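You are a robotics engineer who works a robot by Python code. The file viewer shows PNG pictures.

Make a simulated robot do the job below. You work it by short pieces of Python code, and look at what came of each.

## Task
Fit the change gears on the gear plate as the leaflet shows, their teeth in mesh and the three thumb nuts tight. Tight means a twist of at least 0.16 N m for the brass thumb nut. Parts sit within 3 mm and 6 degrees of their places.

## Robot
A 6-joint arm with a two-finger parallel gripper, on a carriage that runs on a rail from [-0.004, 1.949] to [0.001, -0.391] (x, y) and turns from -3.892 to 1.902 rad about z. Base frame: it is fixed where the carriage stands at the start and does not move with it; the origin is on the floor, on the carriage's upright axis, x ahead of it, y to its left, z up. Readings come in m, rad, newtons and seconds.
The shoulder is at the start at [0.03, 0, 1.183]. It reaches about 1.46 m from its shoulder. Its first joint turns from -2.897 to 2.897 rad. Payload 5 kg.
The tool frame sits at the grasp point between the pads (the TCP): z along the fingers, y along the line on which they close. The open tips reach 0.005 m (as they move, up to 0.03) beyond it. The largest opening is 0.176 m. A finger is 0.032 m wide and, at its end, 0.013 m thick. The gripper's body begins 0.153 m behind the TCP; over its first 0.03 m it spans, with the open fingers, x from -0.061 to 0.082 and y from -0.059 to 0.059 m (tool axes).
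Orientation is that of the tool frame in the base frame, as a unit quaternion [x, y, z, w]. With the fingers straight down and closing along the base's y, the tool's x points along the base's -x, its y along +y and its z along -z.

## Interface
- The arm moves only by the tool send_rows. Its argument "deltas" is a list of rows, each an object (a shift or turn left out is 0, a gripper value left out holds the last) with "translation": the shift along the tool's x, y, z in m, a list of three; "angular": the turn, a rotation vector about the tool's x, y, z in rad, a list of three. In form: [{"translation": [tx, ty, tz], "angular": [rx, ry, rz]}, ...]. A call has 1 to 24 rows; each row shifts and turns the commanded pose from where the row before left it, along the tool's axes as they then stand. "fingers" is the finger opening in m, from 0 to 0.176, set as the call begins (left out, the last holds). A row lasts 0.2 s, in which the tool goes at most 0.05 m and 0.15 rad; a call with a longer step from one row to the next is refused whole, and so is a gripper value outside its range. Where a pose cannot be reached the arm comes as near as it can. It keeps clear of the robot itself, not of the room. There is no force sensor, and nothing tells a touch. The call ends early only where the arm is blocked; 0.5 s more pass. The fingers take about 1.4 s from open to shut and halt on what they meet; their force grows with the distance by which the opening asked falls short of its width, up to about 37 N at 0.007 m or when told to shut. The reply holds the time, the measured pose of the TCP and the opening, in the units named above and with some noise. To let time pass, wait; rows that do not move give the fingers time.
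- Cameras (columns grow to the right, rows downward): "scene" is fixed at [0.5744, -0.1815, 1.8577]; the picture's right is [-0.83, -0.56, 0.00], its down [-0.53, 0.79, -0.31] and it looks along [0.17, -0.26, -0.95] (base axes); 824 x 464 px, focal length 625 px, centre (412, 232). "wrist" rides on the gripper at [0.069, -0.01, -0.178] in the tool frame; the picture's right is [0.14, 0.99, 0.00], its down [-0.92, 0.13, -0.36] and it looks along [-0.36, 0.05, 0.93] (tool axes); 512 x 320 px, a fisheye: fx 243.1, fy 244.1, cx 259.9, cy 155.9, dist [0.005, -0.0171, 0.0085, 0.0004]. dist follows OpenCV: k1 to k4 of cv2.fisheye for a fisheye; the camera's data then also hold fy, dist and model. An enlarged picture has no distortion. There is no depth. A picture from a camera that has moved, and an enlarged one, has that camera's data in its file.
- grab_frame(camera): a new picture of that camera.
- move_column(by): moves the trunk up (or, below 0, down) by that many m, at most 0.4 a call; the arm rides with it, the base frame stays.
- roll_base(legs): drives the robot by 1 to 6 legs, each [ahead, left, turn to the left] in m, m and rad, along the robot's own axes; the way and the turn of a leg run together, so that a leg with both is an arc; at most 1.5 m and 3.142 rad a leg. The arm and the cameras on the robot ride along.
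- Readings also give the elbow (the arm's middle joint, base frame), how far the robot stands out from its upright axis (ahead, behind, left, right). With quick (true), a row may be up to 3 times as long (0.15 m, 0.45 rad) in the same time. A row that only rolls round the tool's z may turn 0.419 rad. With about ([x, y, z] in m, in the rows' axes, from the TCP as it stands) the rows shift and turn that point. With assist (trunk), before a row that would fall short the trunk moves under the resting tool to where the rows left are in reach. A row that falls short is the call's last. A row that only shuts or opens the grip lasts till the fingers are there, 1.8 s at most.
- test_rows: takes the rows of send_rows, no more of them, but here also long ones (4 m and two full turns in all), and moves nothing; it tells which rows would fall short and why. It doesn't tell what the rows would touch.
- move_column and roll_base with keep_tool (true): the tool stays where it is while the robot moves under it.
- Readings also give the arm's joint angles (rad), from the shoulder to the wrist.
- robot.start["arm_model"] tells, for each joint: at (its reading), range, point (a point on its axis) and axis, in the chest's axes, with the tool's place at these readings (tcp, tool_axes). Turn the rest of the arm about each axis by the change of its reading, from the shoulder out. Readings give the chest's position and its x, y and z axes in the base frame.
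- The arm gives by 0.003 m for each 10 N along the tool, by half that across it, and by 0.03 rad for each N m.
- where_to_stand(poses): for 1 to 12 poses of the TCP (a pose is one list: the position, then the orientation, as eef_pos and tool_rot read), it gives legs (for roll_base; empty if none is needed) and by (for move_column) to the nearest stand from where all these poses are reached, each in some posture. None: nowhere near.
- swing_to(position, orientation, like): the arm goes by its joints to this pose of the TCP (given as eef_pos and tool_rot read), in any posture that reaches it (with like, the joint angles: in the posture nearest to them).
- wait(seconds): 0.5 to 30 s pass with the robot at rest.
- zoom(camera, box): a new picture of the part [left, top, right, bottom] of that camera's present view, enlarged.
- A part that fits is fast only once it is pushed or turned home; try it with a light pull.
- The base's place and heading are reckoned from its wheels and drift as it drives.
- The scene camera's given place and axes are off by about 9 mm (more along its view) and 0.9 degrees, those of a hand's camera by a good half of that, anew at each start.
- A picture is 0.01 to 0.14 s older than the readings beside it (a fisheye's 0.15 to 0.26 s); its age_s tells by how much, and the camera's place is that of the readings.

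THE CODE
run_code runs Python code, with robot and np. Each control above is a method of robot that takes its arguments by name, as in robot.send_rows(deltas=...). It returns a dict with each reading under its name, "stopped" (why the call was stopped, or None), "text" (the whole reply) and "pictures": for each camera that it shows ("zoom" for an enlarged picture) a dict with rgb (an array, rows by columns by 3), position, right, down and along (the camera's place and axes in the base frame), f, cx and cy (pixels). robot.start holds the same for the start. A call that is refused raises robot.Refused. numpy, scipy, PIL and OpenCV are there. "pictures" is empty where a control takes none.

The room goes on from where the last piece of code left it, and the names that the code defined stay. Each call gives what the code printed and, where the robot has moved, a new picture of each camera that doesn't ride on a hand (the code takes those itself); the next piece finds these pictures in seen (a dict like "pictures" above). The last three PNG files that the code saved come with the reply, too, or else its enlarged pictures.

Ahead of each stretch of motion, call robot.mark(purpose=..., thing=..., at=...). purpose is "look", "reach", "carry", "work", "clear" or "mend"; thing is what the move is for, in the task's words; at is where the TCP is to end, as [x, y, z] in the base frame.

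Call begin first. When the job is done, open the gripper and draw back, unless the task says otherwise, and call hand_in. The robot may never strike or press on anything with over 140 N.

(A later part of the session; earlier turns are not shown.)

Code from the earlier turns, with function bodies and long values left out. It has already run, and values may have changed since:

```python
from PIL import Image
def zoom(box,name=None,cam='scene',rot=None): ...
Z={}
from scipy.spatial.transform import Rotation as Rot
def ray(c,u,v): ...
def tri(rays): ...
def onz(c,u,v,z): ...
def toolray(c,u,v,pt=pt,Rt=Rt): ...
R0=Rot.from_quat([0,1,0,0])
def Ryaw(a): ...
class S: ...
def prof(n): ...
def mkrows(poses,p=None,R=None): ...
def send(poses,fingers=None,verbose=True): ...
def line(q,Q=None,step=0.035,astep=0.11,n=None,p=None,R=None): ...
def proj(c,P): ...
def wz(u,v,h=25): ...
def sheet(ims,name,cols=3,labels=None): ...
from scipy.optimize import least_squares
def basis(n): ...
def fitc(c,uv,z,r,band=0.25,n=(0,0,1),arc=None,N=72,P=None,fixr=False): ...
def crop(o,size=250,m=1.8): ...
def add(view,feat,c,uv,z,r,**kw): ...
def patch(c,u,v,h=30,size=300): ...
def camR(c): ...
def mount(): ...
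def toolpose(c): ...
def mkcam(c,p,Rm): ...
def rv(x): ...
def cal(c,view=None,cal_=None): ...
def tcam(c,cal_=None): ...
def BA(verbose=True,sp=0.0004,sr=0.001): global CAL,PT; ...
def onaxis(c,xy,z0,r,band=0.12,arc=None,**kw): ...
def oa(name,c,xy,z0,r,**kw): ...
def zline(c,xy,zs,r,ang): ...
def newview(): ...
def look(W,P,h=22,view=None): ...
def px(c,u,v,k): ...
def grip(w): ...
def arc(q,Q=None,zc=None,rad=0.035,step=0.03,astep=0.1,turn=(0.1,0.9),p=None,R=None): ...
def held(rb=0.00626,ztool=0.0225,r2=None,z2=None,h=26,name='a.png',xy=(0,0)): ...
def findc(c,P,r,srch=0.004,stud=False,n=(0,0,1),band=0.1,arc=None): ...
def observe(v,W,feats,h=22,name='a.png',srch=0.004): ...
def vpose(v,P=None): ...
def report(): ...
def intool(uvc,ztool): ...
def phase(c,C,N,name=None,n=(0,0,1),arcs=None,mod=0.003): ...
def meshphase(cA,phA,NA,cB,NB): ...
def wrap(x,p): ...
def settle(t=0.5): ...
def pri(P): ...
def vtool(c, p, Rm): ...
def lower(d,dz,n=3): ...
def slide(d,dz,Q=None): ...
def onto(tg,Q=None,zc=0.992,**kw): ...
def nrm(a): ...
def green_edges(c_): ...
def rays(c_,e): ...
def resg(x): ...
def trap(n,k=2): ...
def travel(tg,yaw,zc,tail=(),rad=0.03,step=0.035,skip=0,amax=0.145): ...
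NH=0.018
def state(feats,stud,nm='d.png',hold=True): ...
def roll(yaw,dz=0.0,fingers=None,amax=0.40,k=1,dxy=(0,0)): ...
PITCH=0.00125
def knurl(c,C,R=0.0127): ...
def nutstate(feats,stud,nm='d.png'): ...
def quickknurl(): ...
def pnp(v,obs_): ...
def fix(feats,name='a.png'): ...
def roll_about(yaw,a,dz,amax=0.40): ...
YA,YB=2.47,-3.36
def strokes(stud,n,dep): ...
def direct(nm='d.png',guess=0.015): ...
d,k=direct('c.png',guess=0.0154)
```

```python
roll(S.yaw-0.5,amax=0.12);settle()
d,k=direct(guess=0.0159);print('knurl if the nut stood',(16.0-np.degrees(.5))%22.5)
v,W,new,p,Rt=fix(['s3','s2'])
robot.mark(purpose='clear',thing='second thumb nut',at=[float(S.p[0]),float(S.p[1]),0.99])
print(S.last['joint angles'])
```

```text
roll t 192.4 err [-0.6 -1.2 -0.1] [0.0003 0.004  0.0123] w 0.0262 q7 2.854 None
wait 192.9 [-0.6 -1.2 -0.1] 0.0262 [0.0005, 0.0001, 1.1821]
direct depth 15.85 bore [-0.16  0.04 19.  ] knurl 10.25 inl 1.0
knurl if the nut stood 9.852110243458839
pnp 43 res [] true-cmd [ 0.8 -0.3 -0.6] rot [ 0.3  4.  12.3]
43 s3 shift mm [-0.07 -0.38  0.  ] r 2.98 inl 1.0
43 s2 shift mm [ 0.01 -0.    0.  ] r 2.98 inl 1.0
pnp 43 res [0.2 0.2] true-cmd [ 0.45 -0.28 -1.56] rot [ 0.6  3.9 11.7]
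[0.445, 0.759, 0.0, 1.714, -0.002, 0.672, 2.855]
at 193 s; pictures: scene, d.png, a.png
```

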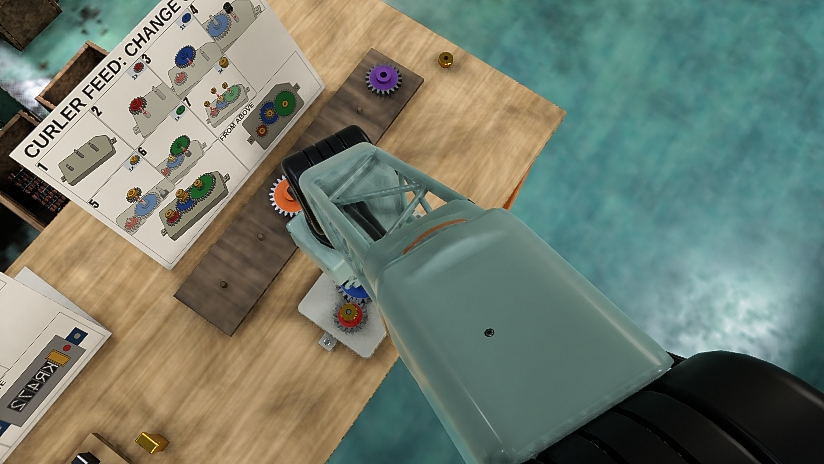

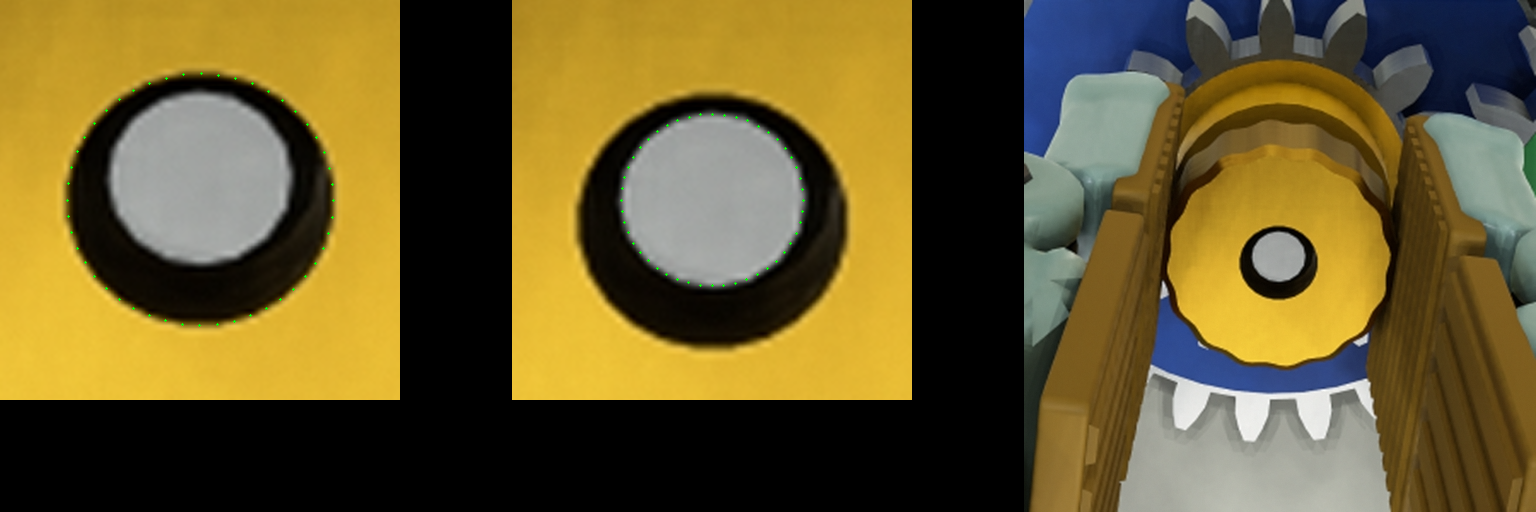

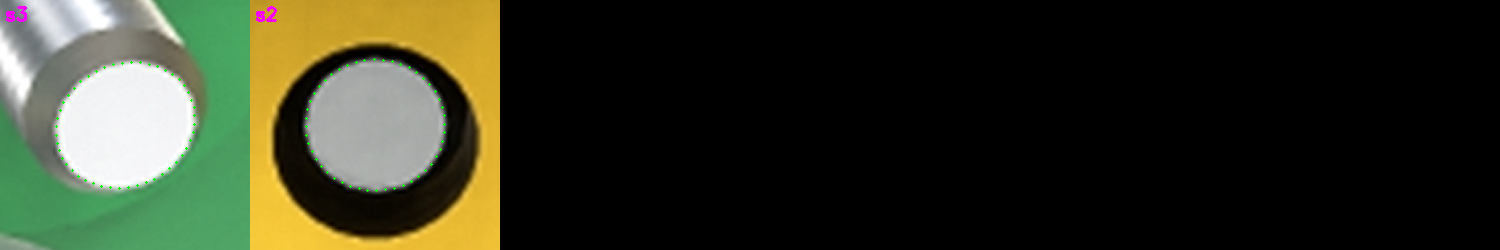

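```python
r=grip(0.042);print(r['joint angles'])
v,W,new,p,Rt=fix(['s3','s2'],name='c.png')
PT['n2']=PT['s2']+[0,0,NH-0.0159]
print('rack corner',onz(cal(Z['nut3']),445,263,.8565))
OFF=np.array([.0009,-.0003,-.0006])
tg=PT['nutC']+[0,0,0.019]-OFF
path=travel(tg,-0.35,0.995,skip=1,rad=0.025,step=0.043)
robot.mark(purpose='reach',thing='third thumb nut',at=list(map(float,tg)))
r=send(path);S.yaw=-0.35;settle()
v,W,new,p,Rt=fix(['nutC','purple','orange'])
Image.fromarray(W['rgb']).resize((1024,640),Image.BICUBIC).save('b.png')
print('in tool',Rt.T@(PT['nutC']-p)*1e3)
zoom([320,205,430,340],'d.png');
```

```text
grip 193.4 0.0427 [-0.7 -1.2 -0.1] None
[0.445, 0.759, 0.0, 1.714, -0.002, 0.672, 2.862]
pnp 44 res [] true-cmd [ 0.8 -0.3 -0.6] rot [0.3 4.  4.3]
44 s3 shift mm [-0.28 -0.28  0.  ] r 2.98 inl 1.0
44 s2 shift mm [0.03 0.01 0.  ] r 2.98 inl 1.0
pnp 44 res [0.4 0.4] true-cmd [ 0.5  -0.31 -1.46] rot [1.2 3.7 5.8]
rack corner [ 0.8869 -0.7105  0.8565]
23 rows; max step 0.037 0.141 would fall short: row 16, 17 (row 16: the arm is stretched; short by 0.006 m and 0.017 rad; no clear posture reaches the last pose from here; it does with the tool turned by [-0.175, -0.489, 0.0] rad about the base axes; with assist the robot looks for a place from which the rows are in reach)
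t 197.4 cmd [ 0.8753 -0.7645  0.8842] err mm [ -8.7  28.  110.5] rot [-0.0028 -0.0037 -0.927 ] w 0.0427 stopped None
wait 198.0 [ -7.7  29.2 110.9] 0.0427 [-0.0007, 0.0005, 1.1867]
pnp 45 res [] true-cmd [ 0.9 -0.3 -0.6] rot [  -1.7    2.4 -927. ]
45 nutC shift mm [-2.    1.74  0.  ] r 4.28 inl 1.0
code11:27: RuntimeWarning: Mean of empty slice.
  return dict(c=c,C=C,r=r,uv=proj(c,C)[0],inl=inl.mean(),E=proj(c,E3),rho=r/np.linalg.norm(C-c['position']),n=n)
numpy/_core/_methods.py:144: RuntimeWarning: invalid value encountered in scalar divide
  ret = ret.dtype.type(ret / rcount)
45 purple shift mm [ 1.6  -1.88  0.  ] r 6.23 inl nan
orange out of view
pnp 45 res [ 0.2 55.7] true-cmd [ 3.03 -2.34 -1.63] rot [  -2.6    2.2 -925.9]
in tool [ 2.5787 -1.3805 17.9748]
at 198 s; pictures: scene, a.png, b.png, d.png
```

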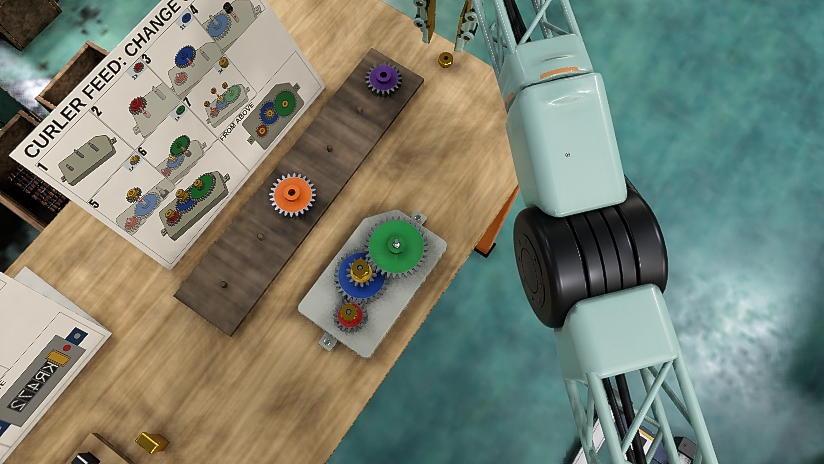

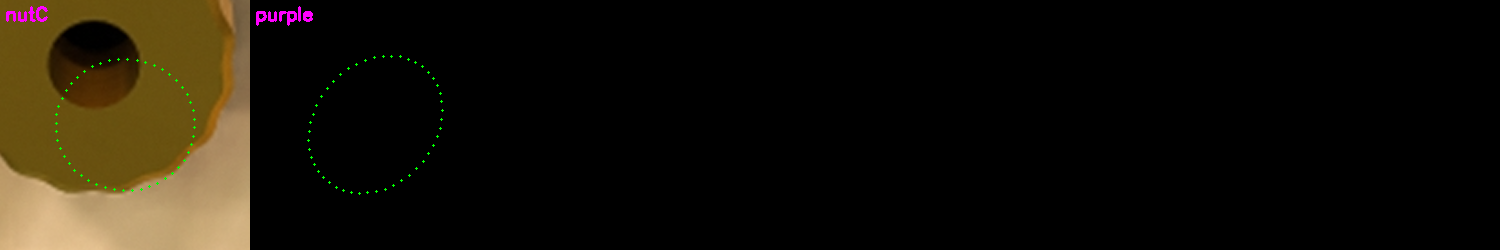

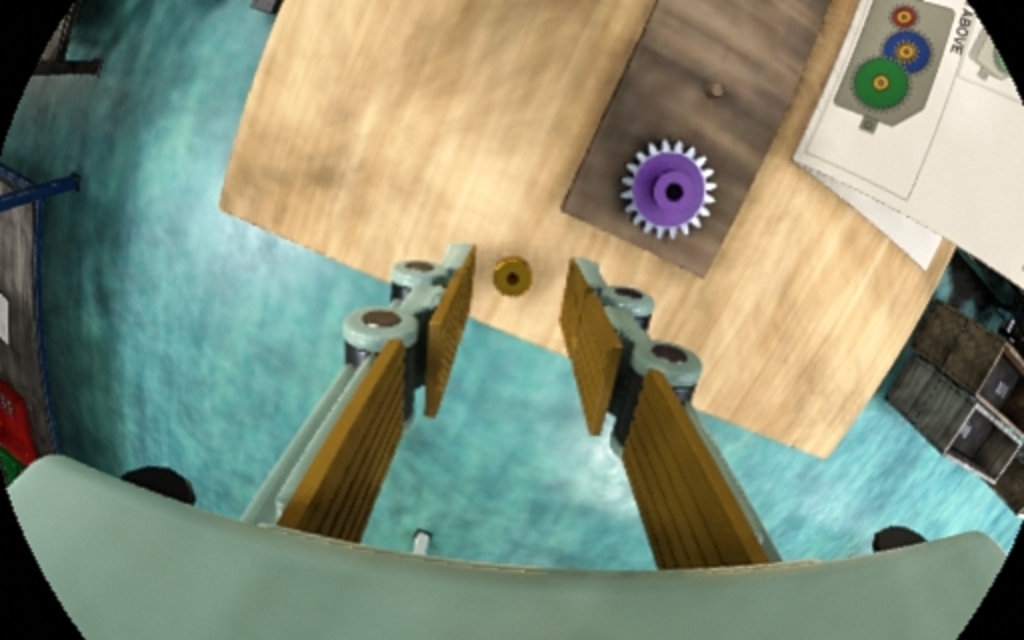

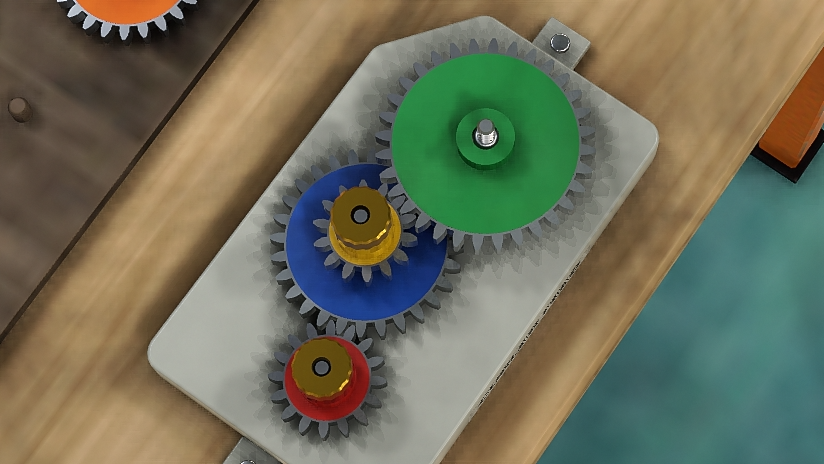

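```python
print(S.log[-1][2]['text']);print(S.last['text'])
poses=[list(map(float,np.r_[PT['nutC']+[0,0,z],Ryaw(-0.6).as_quat()])) for z in(0.019,0.13)]+[list(map(float,np.r_[PT['s3']+[0,0,.02],Ryaw(0).as_quat()]))]
print(robot.where_to_stand(poses=poses))
```

```text
time: 197.4
eef_pos: [0.8666, -0.7365, 0.9947]
tool_rot: [0.596, 0.803, -0.001, 0.002]
width: 0.0427
joint angles: [0.721, 1.379, 0.0, 0.157, -0.002, 1.604, 0.555]
elbow: [0.5167, -0.4244, 1.2667]
out of reach, approached as far as the arm can: row 16 (row 16: the arm is stretched; short by 0.004 m and 0.017 rad)
joints allow a turn about the tool's z of: [2.443, -3.491]
trunk travel left (down, up): [-0.15, 0.2]
robot x, y, heading: [-0.0028, 0.0022, -0.004]
stands out: [0.935, 0.247, 2.179, 0.799]
chest position: [-0.001, 0.0007, 1.1868]
chest axes: [[1.0, 0.0, 0.0003], [0.0, 1.0, -0.0002], [-0.0003, 0.0002, 1.0]]
time: 198.0
eef_pos: [0.8676, -0.7353, 0.9951]
tool_rot: [0.596, 0.803, -0.001, -0.001]
width: 0.0427
joint angles: [0.721, 1.379, 0.0, 0.159, -0.003, 1.606, 0.559]
elbow: [0.5178, -0.4269, 1.2644]
trunk travel left (down, up): [-0.154, 0.196]
robot x, y, heading: [-0.0028, 0.0021, -0.004]
stands out: [0.936, 0.247, 2.179, 0.799]
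chest position: [-0.0007, 0.0005, 1.1867]
chest axes: [[1.0, 0.0, 0.0], [0.0, 1.0, 0.0], [0.0, 0.0, 1.0]]
{'stopped': None, 'text': 'legs: [[0.0007, -0.3869, 0.0]]\nby: 0.0', 'legs': [[0.0007, -0.3869, 0.0]], 'by': 0.0, 'pictures': {}}
at 198 s; pictures: scene
```

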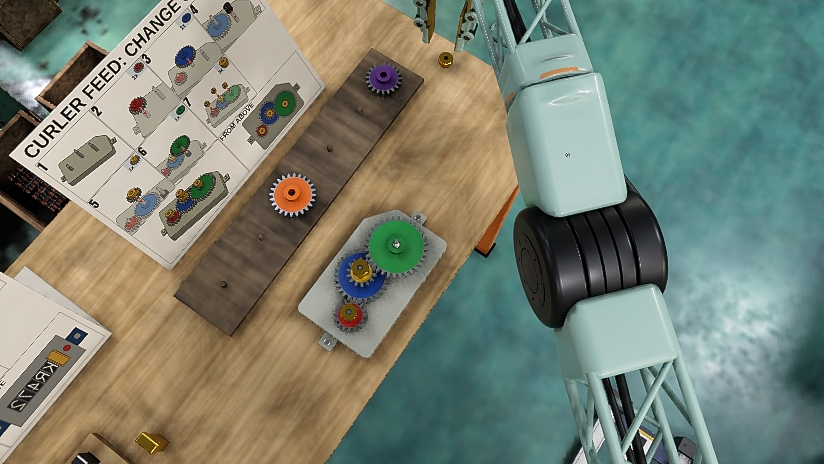

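```python
robot.mark(purpose='reach',thing='third thumb nut',at=list(map(float,PT['nutC']+[0,0,.019])))
r=robot.roll_base(legs=[[0.0004,-0.2,0.0]],keep_tool=True);print(r['text']);S.last=r
r=robot.wait(seconds=0.5);S.last=r;print(r['text'])
S.p=np.array(r['eef_pos']);S.R=Rot.from_quat(r['tool_rot']);OFF=np.zeros(3)
v,W=newview()
new=observe(v,W,['nutC','purple'],srch=0.008)
Image.fromarray(W['rgb']).resize((1024,640),Image.BICUBIC).save('b.png')
```

```text
time: 199.1
eef_pos: [0.8676, -0.7352, 0.995]
tool_rot: [0.597, 0.803, -0.002, -0.002]
width: 0.0427
joint angles: [0.717, 1.428, 0.0, 0.045, -0.003, 1.67, 0.562]
elbow: [0.5187, -0.4294, 1.2373]
trunk travel left (down, up): [-0.156, 0.194]
robot x, y, heading: [-0.0045, -0.0009, 0.004]
stands out: [0.937, 0.247, 2.183, 0.794]
chest position: [-0.0005, -0.0043, 1.1892]
chest axes: [[1.0, 0.0, 0.0], [0.0, 1.0, 0.0], [0.0, 0.0, 1.0]]
cut short: leg 1
time: 199.7
eef_pos: [0.8675, -0.7352, 0.995]
tool_rot: [0.597, 0.803, -0.002, -0.002]
width: 0.0427
joint angles: [0.717, 1.428, 0.0, 0.047, -0.003, 1.67, 0.562]
elbow: [0.5209, -0.4334, 1.2388]
trunk travel left (down, up): [-0.156, 0.194]
robot x, y, heading: [-0.0045, -0.0009, 0.004]
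stands out: [0.937, 0.247, 2.184, 0.795]
chest position: [-0.0005, -0.0043, 1.1892]
chest axes: [[1.0, 0.0, 0.0], [0.0, 1.0, 0.0], [0.0, 0.0, 1.0]]
46 nutC shift mm [-1.79 -1.07  0.  ] r 4.34 inl 1.0
46 purple shift mm [-1.76 -1.07  0.  ] r 6.24 inl 1.0
at 200 s; pictures: scene, a.png, b.png
```

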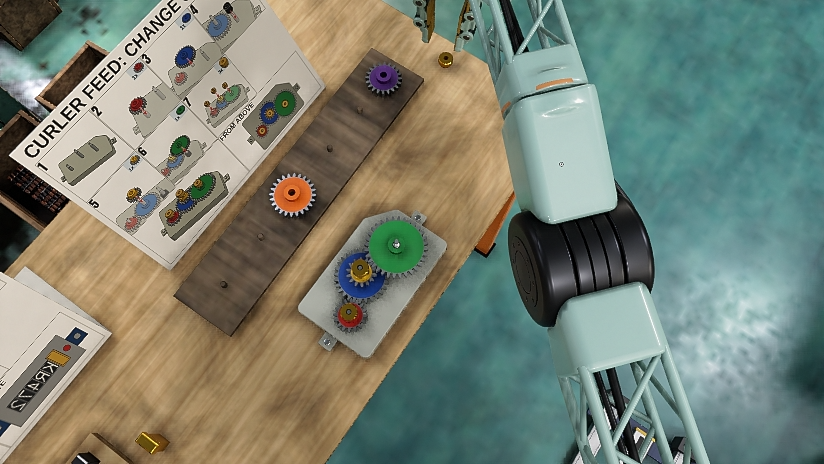

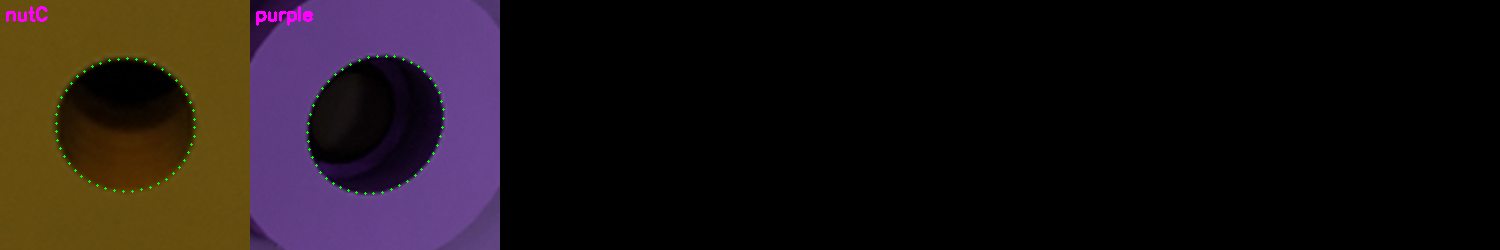

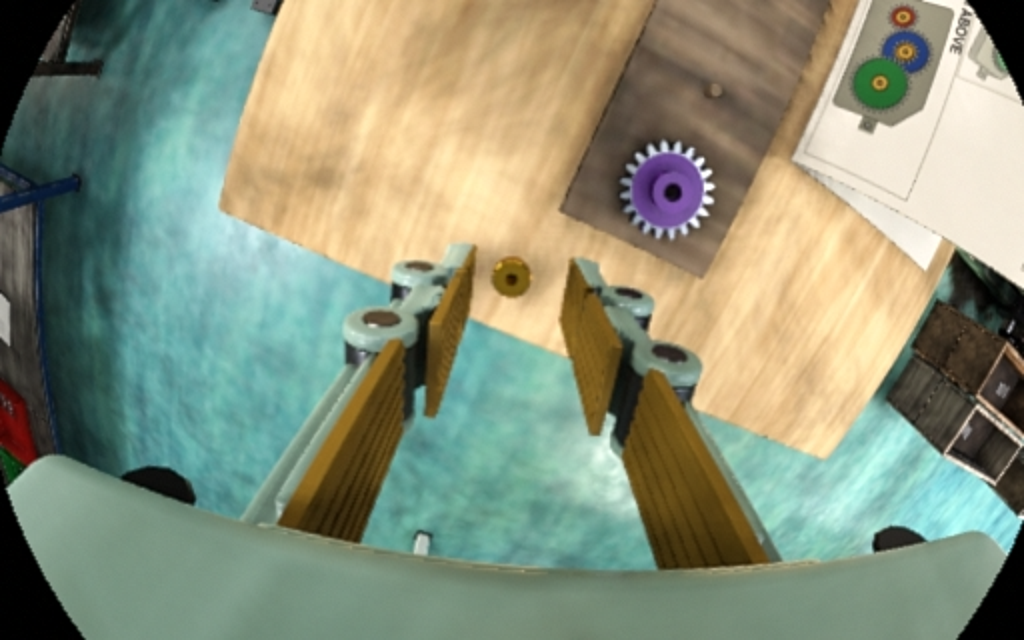

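```python
S.yaw=float((S.R*R0.inv()).as_rotvec()[2]);print(S.yaw)
path=line([0.8675,-0.7365,0.945],Ryaw(-0.95))
print(len(path),robot.test_rows(deltas=mkrows(path))['text'])
am=robot.start['arm_model']
def fk(q):
    Rm=np.eye(3);t=np.zeros(3)
    for i in range(7):
        a=np.array(am['axis'][i]);
        if not a.any():continue
        Ri=rv(a*(q[i]-am['at'][i]));pt_=np.array(am['point'][i]);t=t+Rm@(pt_-Ri@pt_);Rm=Rm@Ri
    return Rm@np.array(am['tcp'])+t,Rm@np.array(am['tool_axes']).T
ch=np.array(S.last['chest position']);print(fk(S.last['joint angles'])[0]+ch)
def ik(p,Q,q0):
    def res(x):
        a,b=fk(np.r_[x[:2],0,x[2:]]);return np.r_[a+ch-p,.3*Rot.from_matrix(b@Q.as_matrix().T).as_rotvec()]
    f=least_squares(res,np.delete(q0,2));return np.insert(f.x,2,0),f.cost
print(ik(*path[-1],np.array([.717,1.3,0,.45,0,1.4,.25])))
```

```text
-1.2786037013755227
5 every row is in reach
[ 0.8672 -0.736   0.9938]
(array([ 0.718 ,  1.3241,  0.    ,  0.3974, -0.    ,  1.4201,  0.232 ]), np.float64(5.420084275064934e-20))
at 200 s; pictures: scene
```

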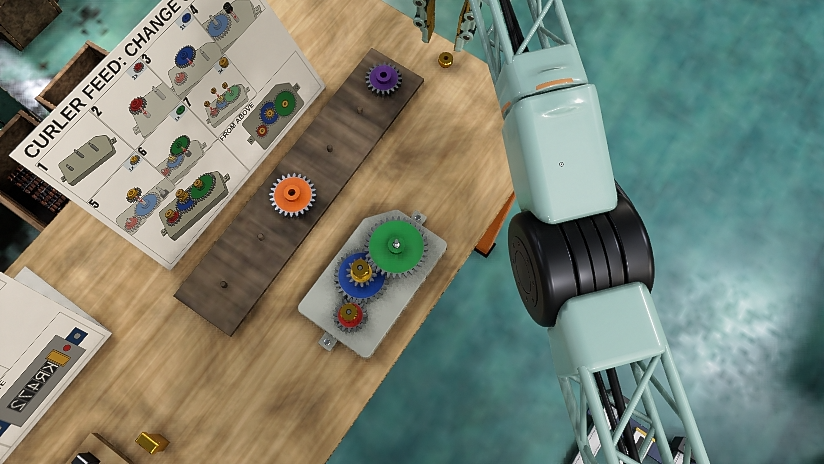

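```python
q,_=ik(*path[-1],np.array([.717,1.3,0,.45,0,1.4,.25]))
robot.mark(purpose='mend',thing='third thumb nut',at=[0.8675,-0.7365,0.945])
r=robot.swing_to(position=[0.8675,-0.7365,0.945],orientation=list(map(float,Ryaw(-0.95).as_quat())),like=list(map(float,q)));print(r['text'])
assert r['joint angles'][3]>0.28
robot.mark(purpose='reach',thing='third thumb nut',at=list(map(float,PT['nutC']+[0,0,.019])))
r=robot.roll_base(legs=[[0.0,-0.18,0.0]],keep_tool=True);print(r['text']);S.last=r
r=robot.wait(seconds=0.5);S.last=r;print(r['text'])
S.p=np.array(r['eef_pos']);S.R=Rot.from_quat(r['tool_rot'])
v,W=newview()
new=observe(v,W,['nutC','purple'],srch=0.01)
Image.fromarray(W['rgb']).resize((1024,640),Image.BICUBIC).save('b.png')
```

```text
time: 201.3
eef_pos: [0.8668, -0.7378, 0.9449]
tool_rot: [0.458, 0.889, -0.002, -0.001]
width: 0.0427
joint angles: [0.717, 1.323, 0.0, 0.4, -0.003, 1.421, 0.234]
elbow: [0.5158, -0.4237, 1.3019]
trunk travel left (down, up): [-0.156, 0.194]
robot x, y, heading: [-0.0045, -0.0009, 0.004]
stands out: [0.939, 0.247, 2.184, 0.799]
chest position: [-0.0006, -0.0036, 1.1874]
chest axes: [[1.0, 0.0, 0.0002], [0.0, 1.0, -0.0001], [-0.0002, 0.0001, 1.0]]
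time: 205.3
eef_pos: [0.867, -0.736, 0.945]
tool_rot: [0.458, 0.889, -0.002, 0.0]
width: 0.0427
joint angles: [0.581, 1.025, 0.0, 1.098, -0.005, 1.018, 0.374]
elbow: [0.5122, -0.4995, 1.4905]
trunk travel left (down, up): [-0.155, 0.195]
robot x, y, heading: [-0.0025, -0.1895, 0.002]
stands out: [0.939, 0.247, 2.362, 0.619]
chest position: [0.0001, -0.1824, 1.1883]
chest axes: [[1.0, 0.0001, 0.0], [-0.0001, 1.0, 0.0001], [0.0, -0.0001, 1.0]]
time: 205.8
eef_pos: [0.8669, -0.7358, 0.945]
tool_rot: [0.458, 0.889, -0.002, 0.0]
width: 0.0427
joint angles: [0.581, 1.026, 0.0, 1.096, -0.005, 1.019, 0.372]
elbow: [0.515, -0.4991, 1.4852]
trunk travel left (down, up): [-0.155, 0.195]
robot x, y, heading: [-0.0025, -0.1893, 0.002]
stands out: [0.939, 0.247, 2.362, 0.619]
chest position: [0.0001, -0.182, 1.1883]
chest axes: [[1.0, 0.0, 0.0], [0.0, 1.0, 0.0], [0.0, 0.0, 1.0]]
47 nutC shift mm [-2.21 -1.63  0.  ] r 4.35 inl 1.0
47 purple shift mm [-2.09 -1.41  0.  ] r 6.25 inl 1.0
at 206 s; pictures: scene, a.png, b.png
```

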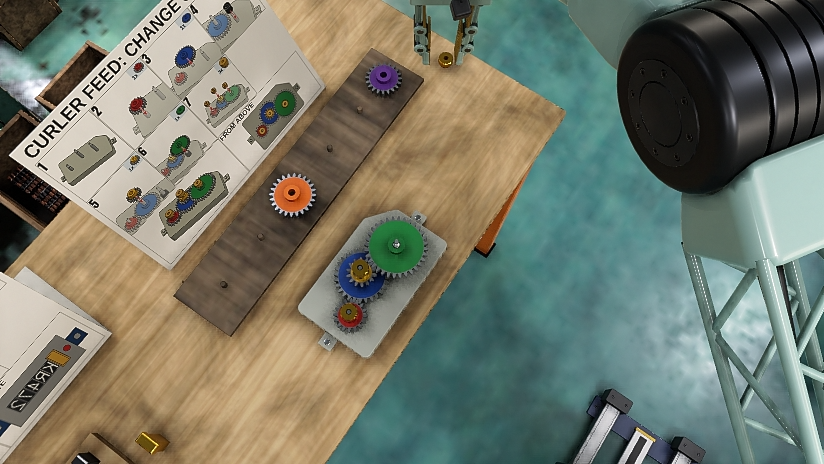

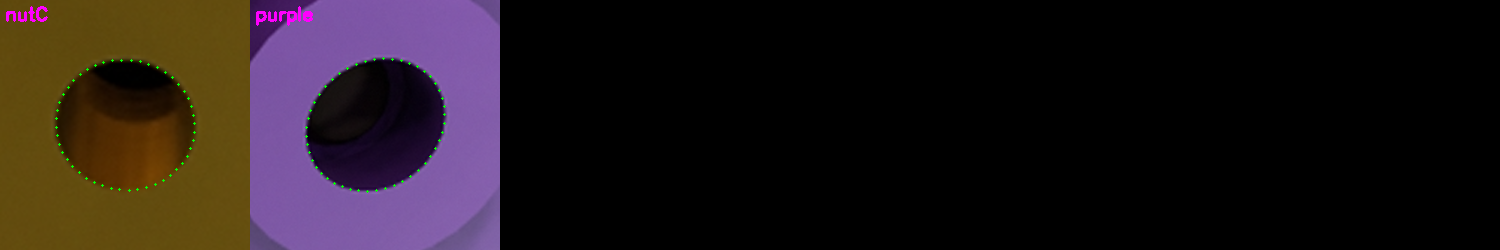

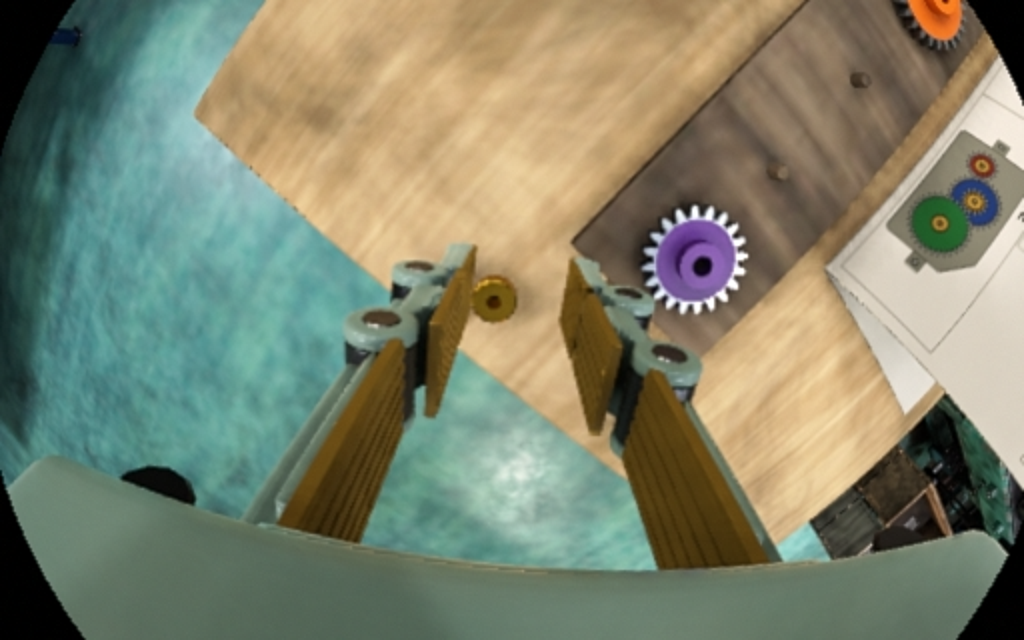

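```python
S.yaw=-0.95;S.R=Ryaw(S.yaw)
for _ in range(3):
    p,Rt=pnp(v,new);S.p=np.r_[p[:2],S.p[2]]
S.p=p.copy();print(S.p)
tg=PT['nutC']+[0,0,0.019]
Yp=-0.3
n=8;g=trap(n,1);t=prof(n)
path=[(S.p+np.r_[(tg-S.p)[:2]*min(1,np.sin(min(1,s/0.65)*np.pi/2)),(tg-S.p)[2]*s],Ryaw(S.yaw+(Yp-S.yaw)*gg)) for s,gg in zip(t,g)]
for q_,_ in path:print(q_)
txt=robot.test_rows(deltas=mkrows(path))['text'];print(txt);assert txt.startswith('every')
r=send(path);S.yaw=Yp;settle()
v,W,new,p,Rt=fix(['nutC','purple'])
Image.fromarray(W['rgb']).resize((1024,640),Image.BICUBIC).save('b.png')
print('in tool',Rt.T@(PT['nutC']-p)*1e3)
```

```text
pnp 47 res [0.3 0.2] true-cmd [ 1.32  1.19 -1.18] rot [-2.9  1.5 -2. ]
pnp 47 res [0.2 0.2] true-cmd [ 0.05  0.05 -1.18] rot [-3.4  1.9 -2.2]
pnp 47 res [0.2 0.2] true-cmd [ 0.    0.   -1.18] rot [-3.4  2.  -2.2]
[ 0.8683 -0.7346  0.9438]
[ 0.8691 -0.7377  0.9412]
[ 0.8712 -0.7457  0.9344]
[ 0.8738 -0.7555  0.9248]
[ 0.8757 -0.7629  0.9137]
[ 0.8762 -0.7648  0.9026]
[ 0.8762 -0.7648  0.893 ]
[ 0.8762 -0.7648  0.8862]
[ 0.8762 -0.7648  0.8836]
every row is in reach
t 207.8 cmd [ 0.8762 -0.7648  0.8836] err mm [-1.2 -0.3  1.8] rot [-0.0031  0.0065  0.0009] w 0.0427 stopped None
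wait 208.3 [-1.2 -0.3  1.6] 0.0427 [0.0001, -0.1821, 1.1883]
pnp 48 res [] true-cmd [0. 0. 0.] rot [-5.   6.8 -3. ]
48 nutC shift mm [0.7  0.94 0.  ] r 4.35 inl 1.0
48 purple shift mm [0.53 0.62 0.  ] r 6.22 inl 1.0
pnp 48 res [0.2 0.1] true-cmd [-0.87 -0.9   0.48] rot [-4.8  6.7 -2.6]
in tool [-0.6545  1.2442 19.4725]
at 208 s; pictures: scene, a.png, b.png
```

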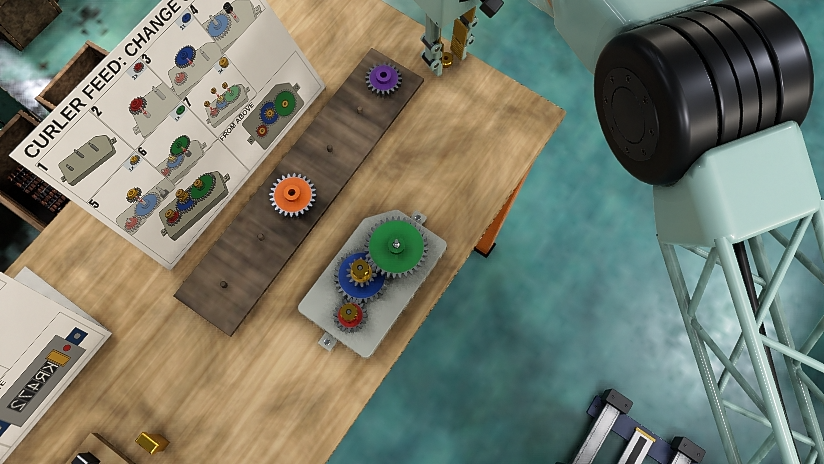

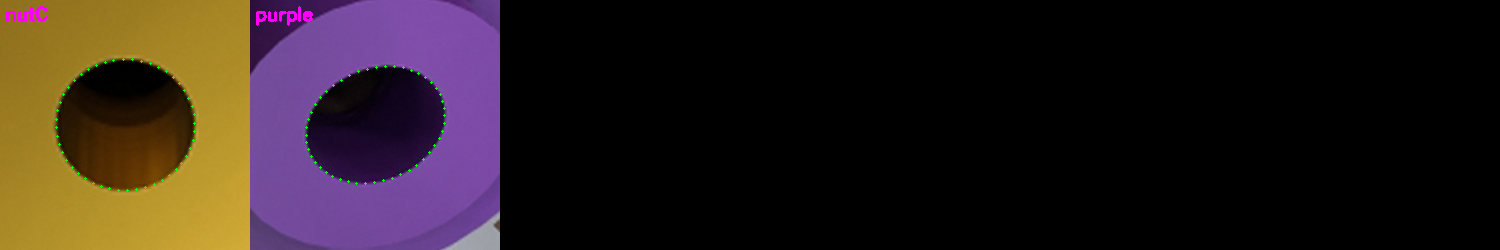

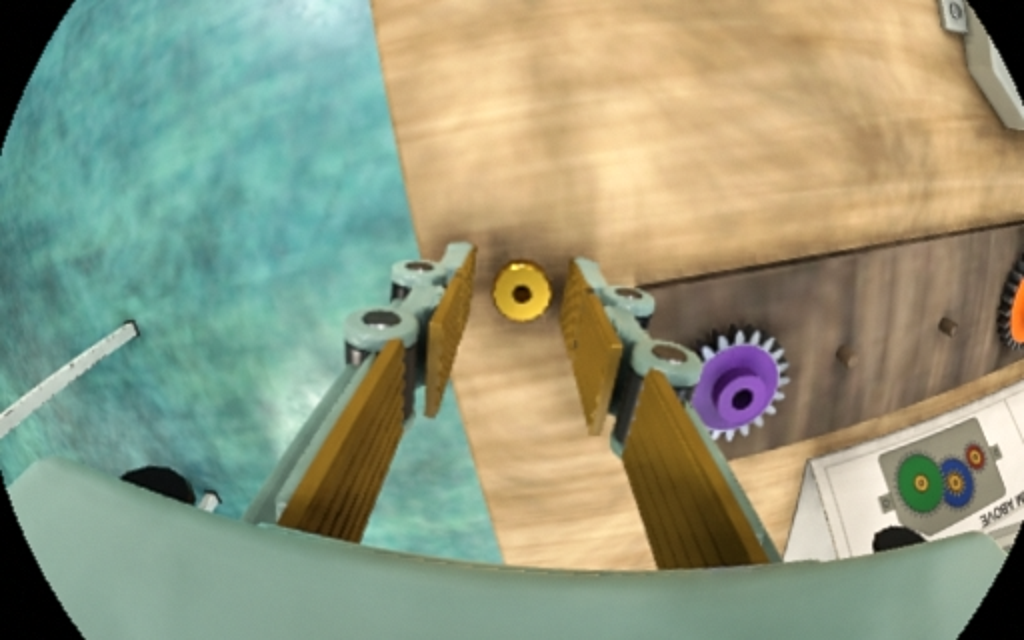

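```python
zt=(Rt.T@(PT['nutC']-p))[2]
grip(0.016)
c,L=held(rb=.00436,ztool=zt,name='d.png');HB=L[0]['C'].copy()
S.R=Rot.from_rotvec([-.003,.0035,0])*S.R
OFF=np.array([-.0005,-.0005,0])
Y0=2.59
tg=PT['s3']+[0,0,0.006+NH]-Ryaw(Y0).apply(HB)-OFF
path=travel(tg,Y0,0.99,skip=1,rad=0.02,step=0.04)
txt=robot.test_rows(deltas=mkrows(path))['text'];assert txt.startswith('every') and len(path)<=24
robot.mark(purpose='carry',thing='third thumb nut',at=[float(tg[0]),float(tg[1]),0.954])
r=send(path);S.yaw=Y0;settle()
v,W=newview()
Image.fromarray(W['rgb']).resize((1024,640),Image.BICUBIC).save('b.png')
new=observe(v,W,['n2','n1','orange','purple'],srch=0.005)
c,L=held(rb=.00436,ztool=zt,name='d.png');HB=L[0]['C'].copy()
```

```text
grip 209.1 0.0262 [-1.2 -0.2  1.7] None
bore [-0.59 -0.1  19.47] r 4.36 by radius [-0.56 -0.11 19.38] 1.0
22 rows; max step 0.033 0.145 every row is in reach
t 214.0 cmd [ 0.7382 -0.4134  0.9709] err mm [-0.1  0.1  1.5] rot [ 0.0044  0.0008 -0.0053] w 0.0262 stopped None
wait 214.5 [-0.1 -0.1  1.1] 0.0262 [0.0002, -0.1822, 1.1883]
49 n2 shift mm [-1.95  3.45  0.  ] r 4.34 inl 1.0
49 n1 shift mm [-2.    3.19  0.  ] r 4.35 inl 1.0
orange out of view
purple out of view
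bore [-0.59 -0.13 19.47] r 4.37 by radius [-0.35 -0.17 18.8 ] 0.8888888888888888
at 214 s; pictures: scene, b.png, a.png, d.png
```

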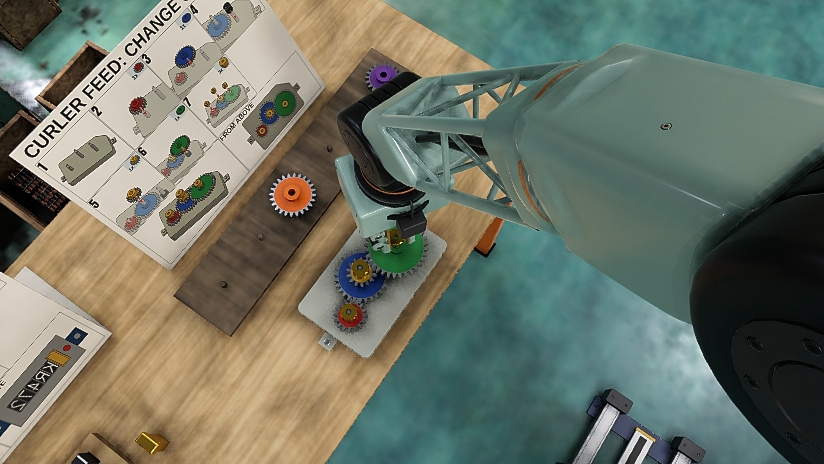

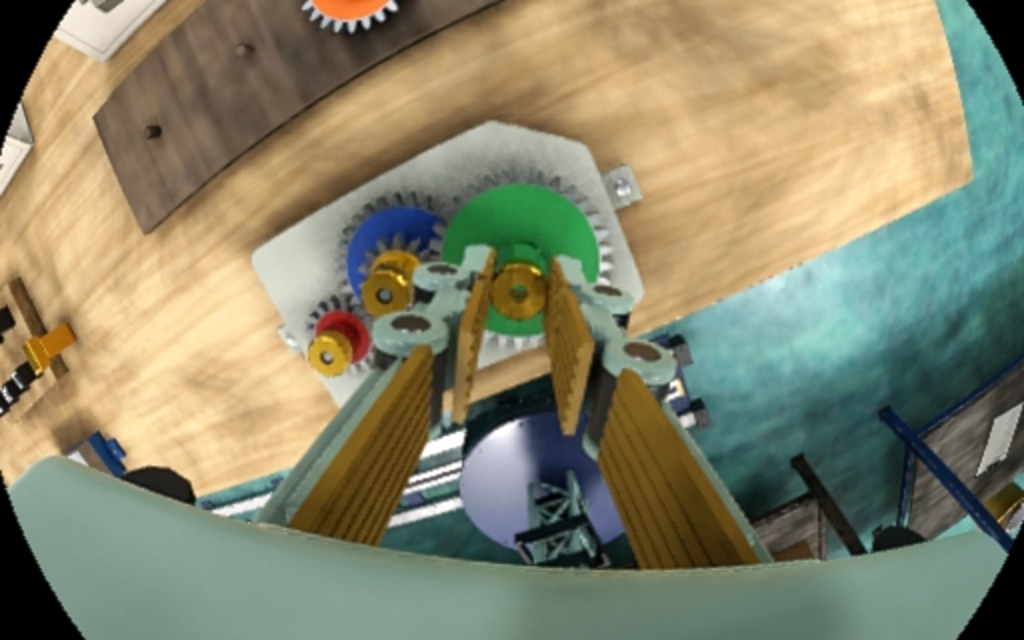

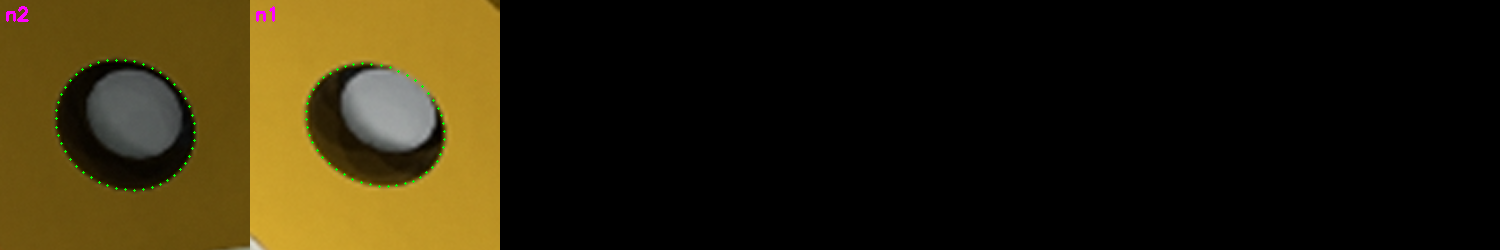

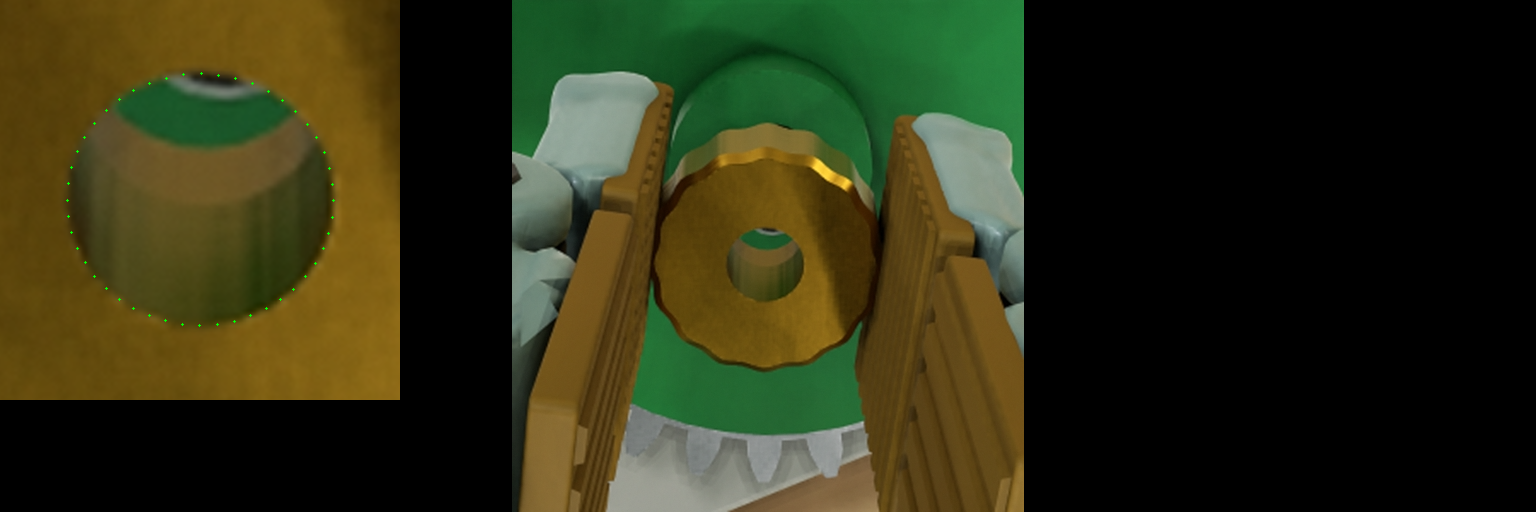

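```python
for _ in range(3):
    p,Rt=pnp(v,new);OFF=p-S.p
B=p+Rt@(HB+[0,0,NH]);print('bottom',B,'off',(PT['s3']-B)*1e3)
ang=np.degrees(np.arctan2(Rt[1,0],Rt[0,0]))
c3=wz(260,130,50);o3=fitc(cal(c3,v),None,None,.0432,P=np.r_[PT['s3'][:2],.9004],band=.05,arc=[(ang-80,ang+85),(ang+165,ang+195)]);print('green disc - s3',(o3['C']-PT['s3'])*1e3,o3['r'],o3['inl'])
sheet([crop(o3,500,1.3)],'a.png',cols=1)
```

```text
pnp 49 res [0.2 0.2] true-cmd [ 1.   -0.46  0.15] rot [ 4.5 -1.4 -6.5]
pnp 49 res [0.2 0.2] true-cmd [ 1.06 -0.52  0.31] rot [ 4.3 -1.3 -6.3]
pnp 49 res [0.2 0.2] true-cmd [ 1.08 -0.56  0.41] rot [ 4.1 -1.3 -6.2]
bottom [ 0.7389 -0.4133  0.9338] off [-1.6509 -0.1268 -6.4133]
green disc - s3 [  0.0753   0.0958 -27.0366] 0.04341578828143927 1.0
at 214 s; pictures: a.png
```

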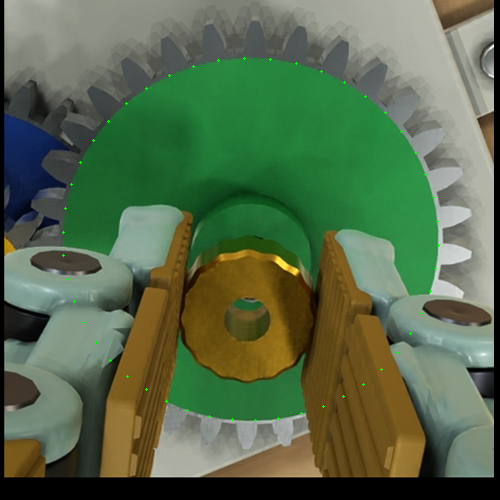

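```python
q0=S.p+[-.00145,-.00015,0]
r=send([(S.p+[-.001,-.0001,-.0005],S.R)]+[(q0+[0,0,z],S.R) for z in(-.002,-.004,-.0062,-.009,-.012,-.015,-.0168,-.0176)]);settle()
d,k=direct(guess=0.0108)
v,W,new,p,Rt=fix(['n2','n1'])
c,L=held(rb=.00436,ztool=zt,name='c.png');hb=L[0]['C'].copy()
B=p+Rt@(hb+[0,0,NH]);print('bottom',B,'off',(PT['s3']-B)*1e3)
```

```text
t 216.5 cmd [ 0.7367 -0.4135  0.9533] err mm [ 0.2 -0.1  2.3] rot [-0.0036 -0.0052  0.0005] w 0.0262 stopped None
wait 217.0 [ 0.2 -0.1  2.3] 0.0262 [-0.0, -0.182, 1.1883]
direct depth 10.9 bore [-0.22 -0.09 19.  ] knurl 15.75 inl 0.91
pnp 50 res [] true-cmd [ 1.08 -0.56  0.41] rot [-1.6 -5.8  0.5]
50 n2 shift mm [ 0.53 -0.63  0.  ] r 4.34 inl 1.0
50 n1 shift mm [ 0.65 -0.83  0.  ] r 4.34 inl 1.0
pnp 50 res [0.1 0.1] true-cmd [ 0.71 -0.22  0.96] rot [-0.9 -5.5  0.9]
bore [-0.39 -0.07 19.47] r 4.37 by radius [-0.23 -0.09 19.03] 0.9861111111111112
bottom [ 0.7374 -0.4135  0.9168] off [-0.1199  0.0322 10.6378]
at 217 s; pictures: scene, d.png, a.png, c.png
```

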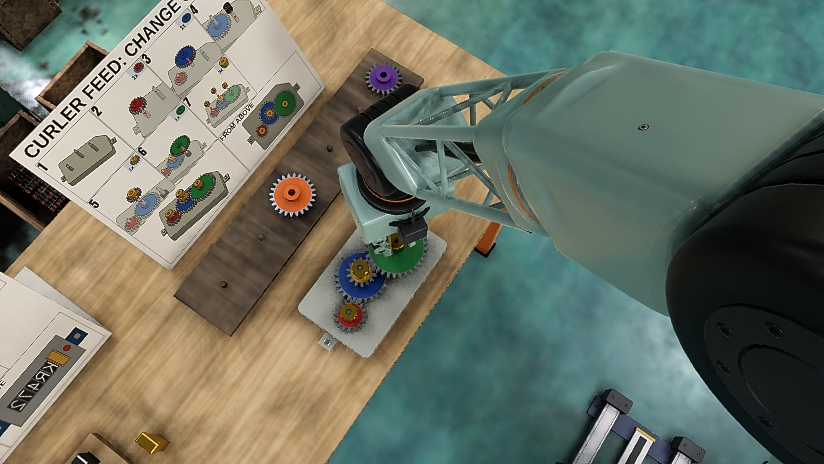

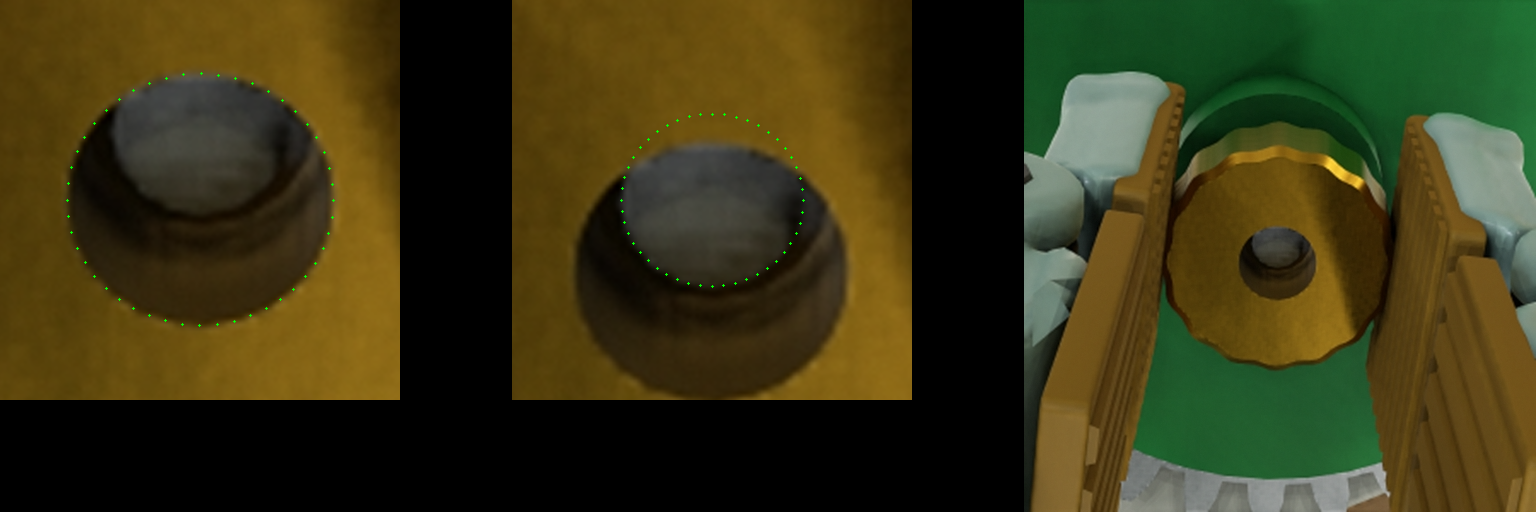

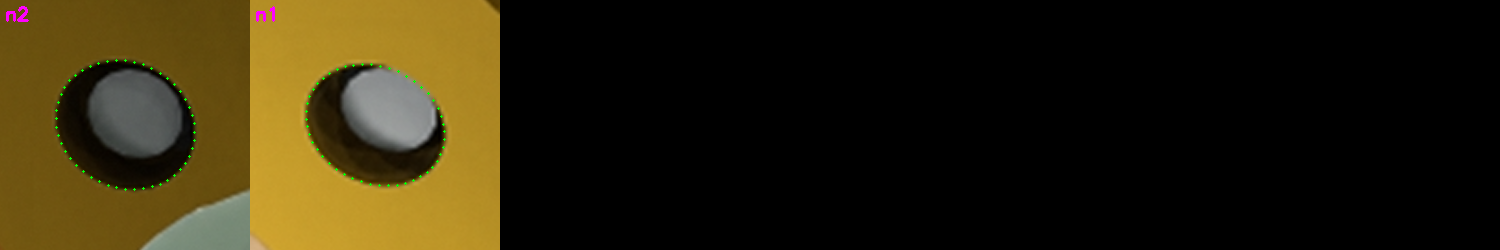

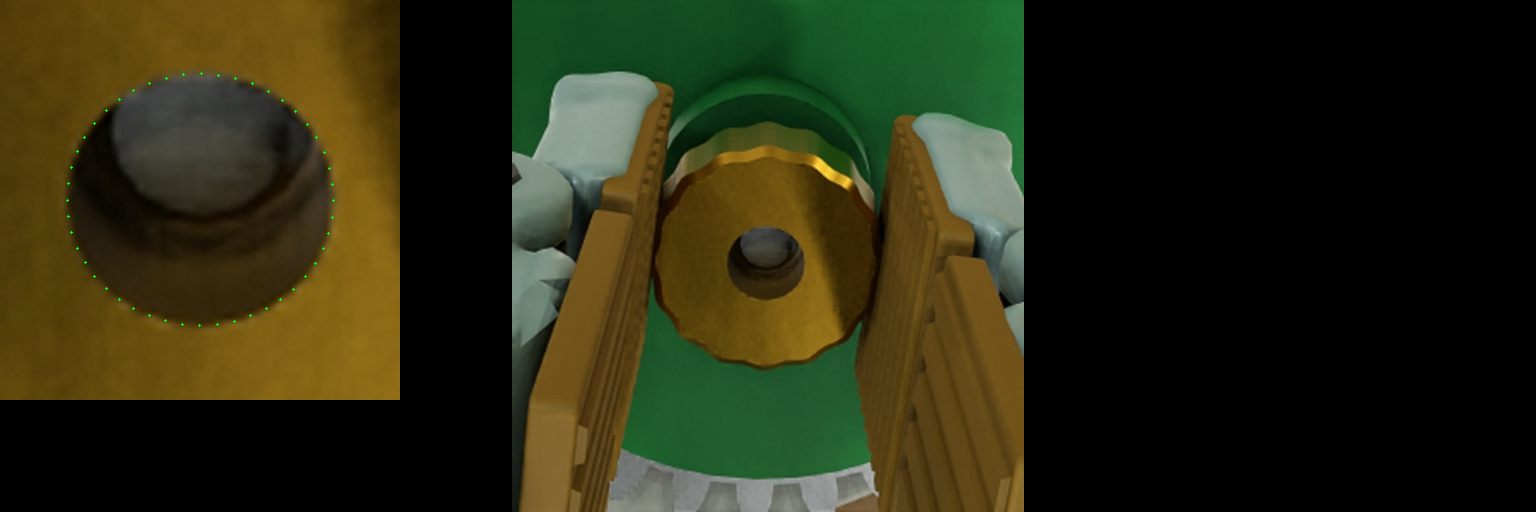

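```python
YA,YB=2.59,-3.24
robot.mark(purpose='work',thing='third thumb nut',at=list(map(float,S.p)))
roll_about(YB,np.array([-.0003,0,0]),-0.001);settle()
d,k=direct('c.png',guess=0.012)
assert d>0.0116
def strokes(stud,n,dep,off):
    for i in range(n):
        grip(0.037)
        dxy=PT[stud][:2]-off-S.p[:2] if i==0 else (0,0)
        roll(YA,dz=0.0003 if i==0 else 0.0,dxy=tuple(dxy))
        grip(0.0225)
        r=roll(YB,dz=-PITCH*(YA-YB)/(2*np.pi))
        dep+=PITCH*(YA-YB)/(2*np.pi)
        d,k=direct(guess=dep)
        if r['stopped'] or abs(d-dep)>0.0006: print('unexpected',d,dep);break
    return dep
dep=strokes('s3',3,0.012,np.array([.0008,-.0003]))
```

```text
roll t 221.3 err [-0.9  0.1  1.7] [-0.0023 -0.0059 -0.0056] w 0.0262 q7 2.929 None
wait 221.8 [-0.9  0.2  1.7] 0.0262 [-0.0, -0.182, 1.1883]
direct depth 12.0 bore [-0.24 -0.04 19.  ] knurl 16.0 inl 0.98
grip 222.8 0.0373 [-0.3  0.8  0.3] None
roll t 227.0 err [-0.2  0.9 -0.3] [ 0.0014 -0.0025  0.0049] w 0.0373 q7 -2.913 None
grip 227.9 0.0261 [-0.2  0.7 -0.4] None
roll t 232.2 err [-0.   0.3 -0.4] [-0.0018  0.0041 -0.0056] w 0.0256 q7 2.937 None
direct depth 13.18 bore [-0.59  0.03 19.  ] knurl 17.0 inl 1.0
grip 233.0 0.0373 [-0.1  0.4 -0.4] None
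roll t 237.3 err [0.2 0.5 0.1] [-0.0055 -0.0047  0.0068] w 0.0373 q7 -2.909 None
grip 237.8 0.026 [0.2 0.3 0.1] None
roll t 242.1 err [ 0.3  0.6 -0.5] [-0.0021 -0.0019 -0.0016] w 0.0253 q7 2.929 None
direct depth 14.35 bore [-0.42  0.04 19.  ] knurl 11.0 inl 1.0
grip 242.9 0.0372 [ 0.4  0.5 -0.5] None
roll t 247.3 err [ 0.1 -0.9 -1.4] [-0.     -0.      0.0005] w 0.0372 q7 -2.906 None
grip 247.8 0.026 [-0.1 -0.9 -1.2] None
roll t 252.1 err [ 0.8 -0.6 -0.5] [0.0021 0.0019 0.0004] w 0.0258 q7 2.923 None
direct depth 15.48 bore [-0.66  0.05 19.  ] knurl 4.25 inl 1.0
at 252 s; pictures: scene, c.png, d.png
```

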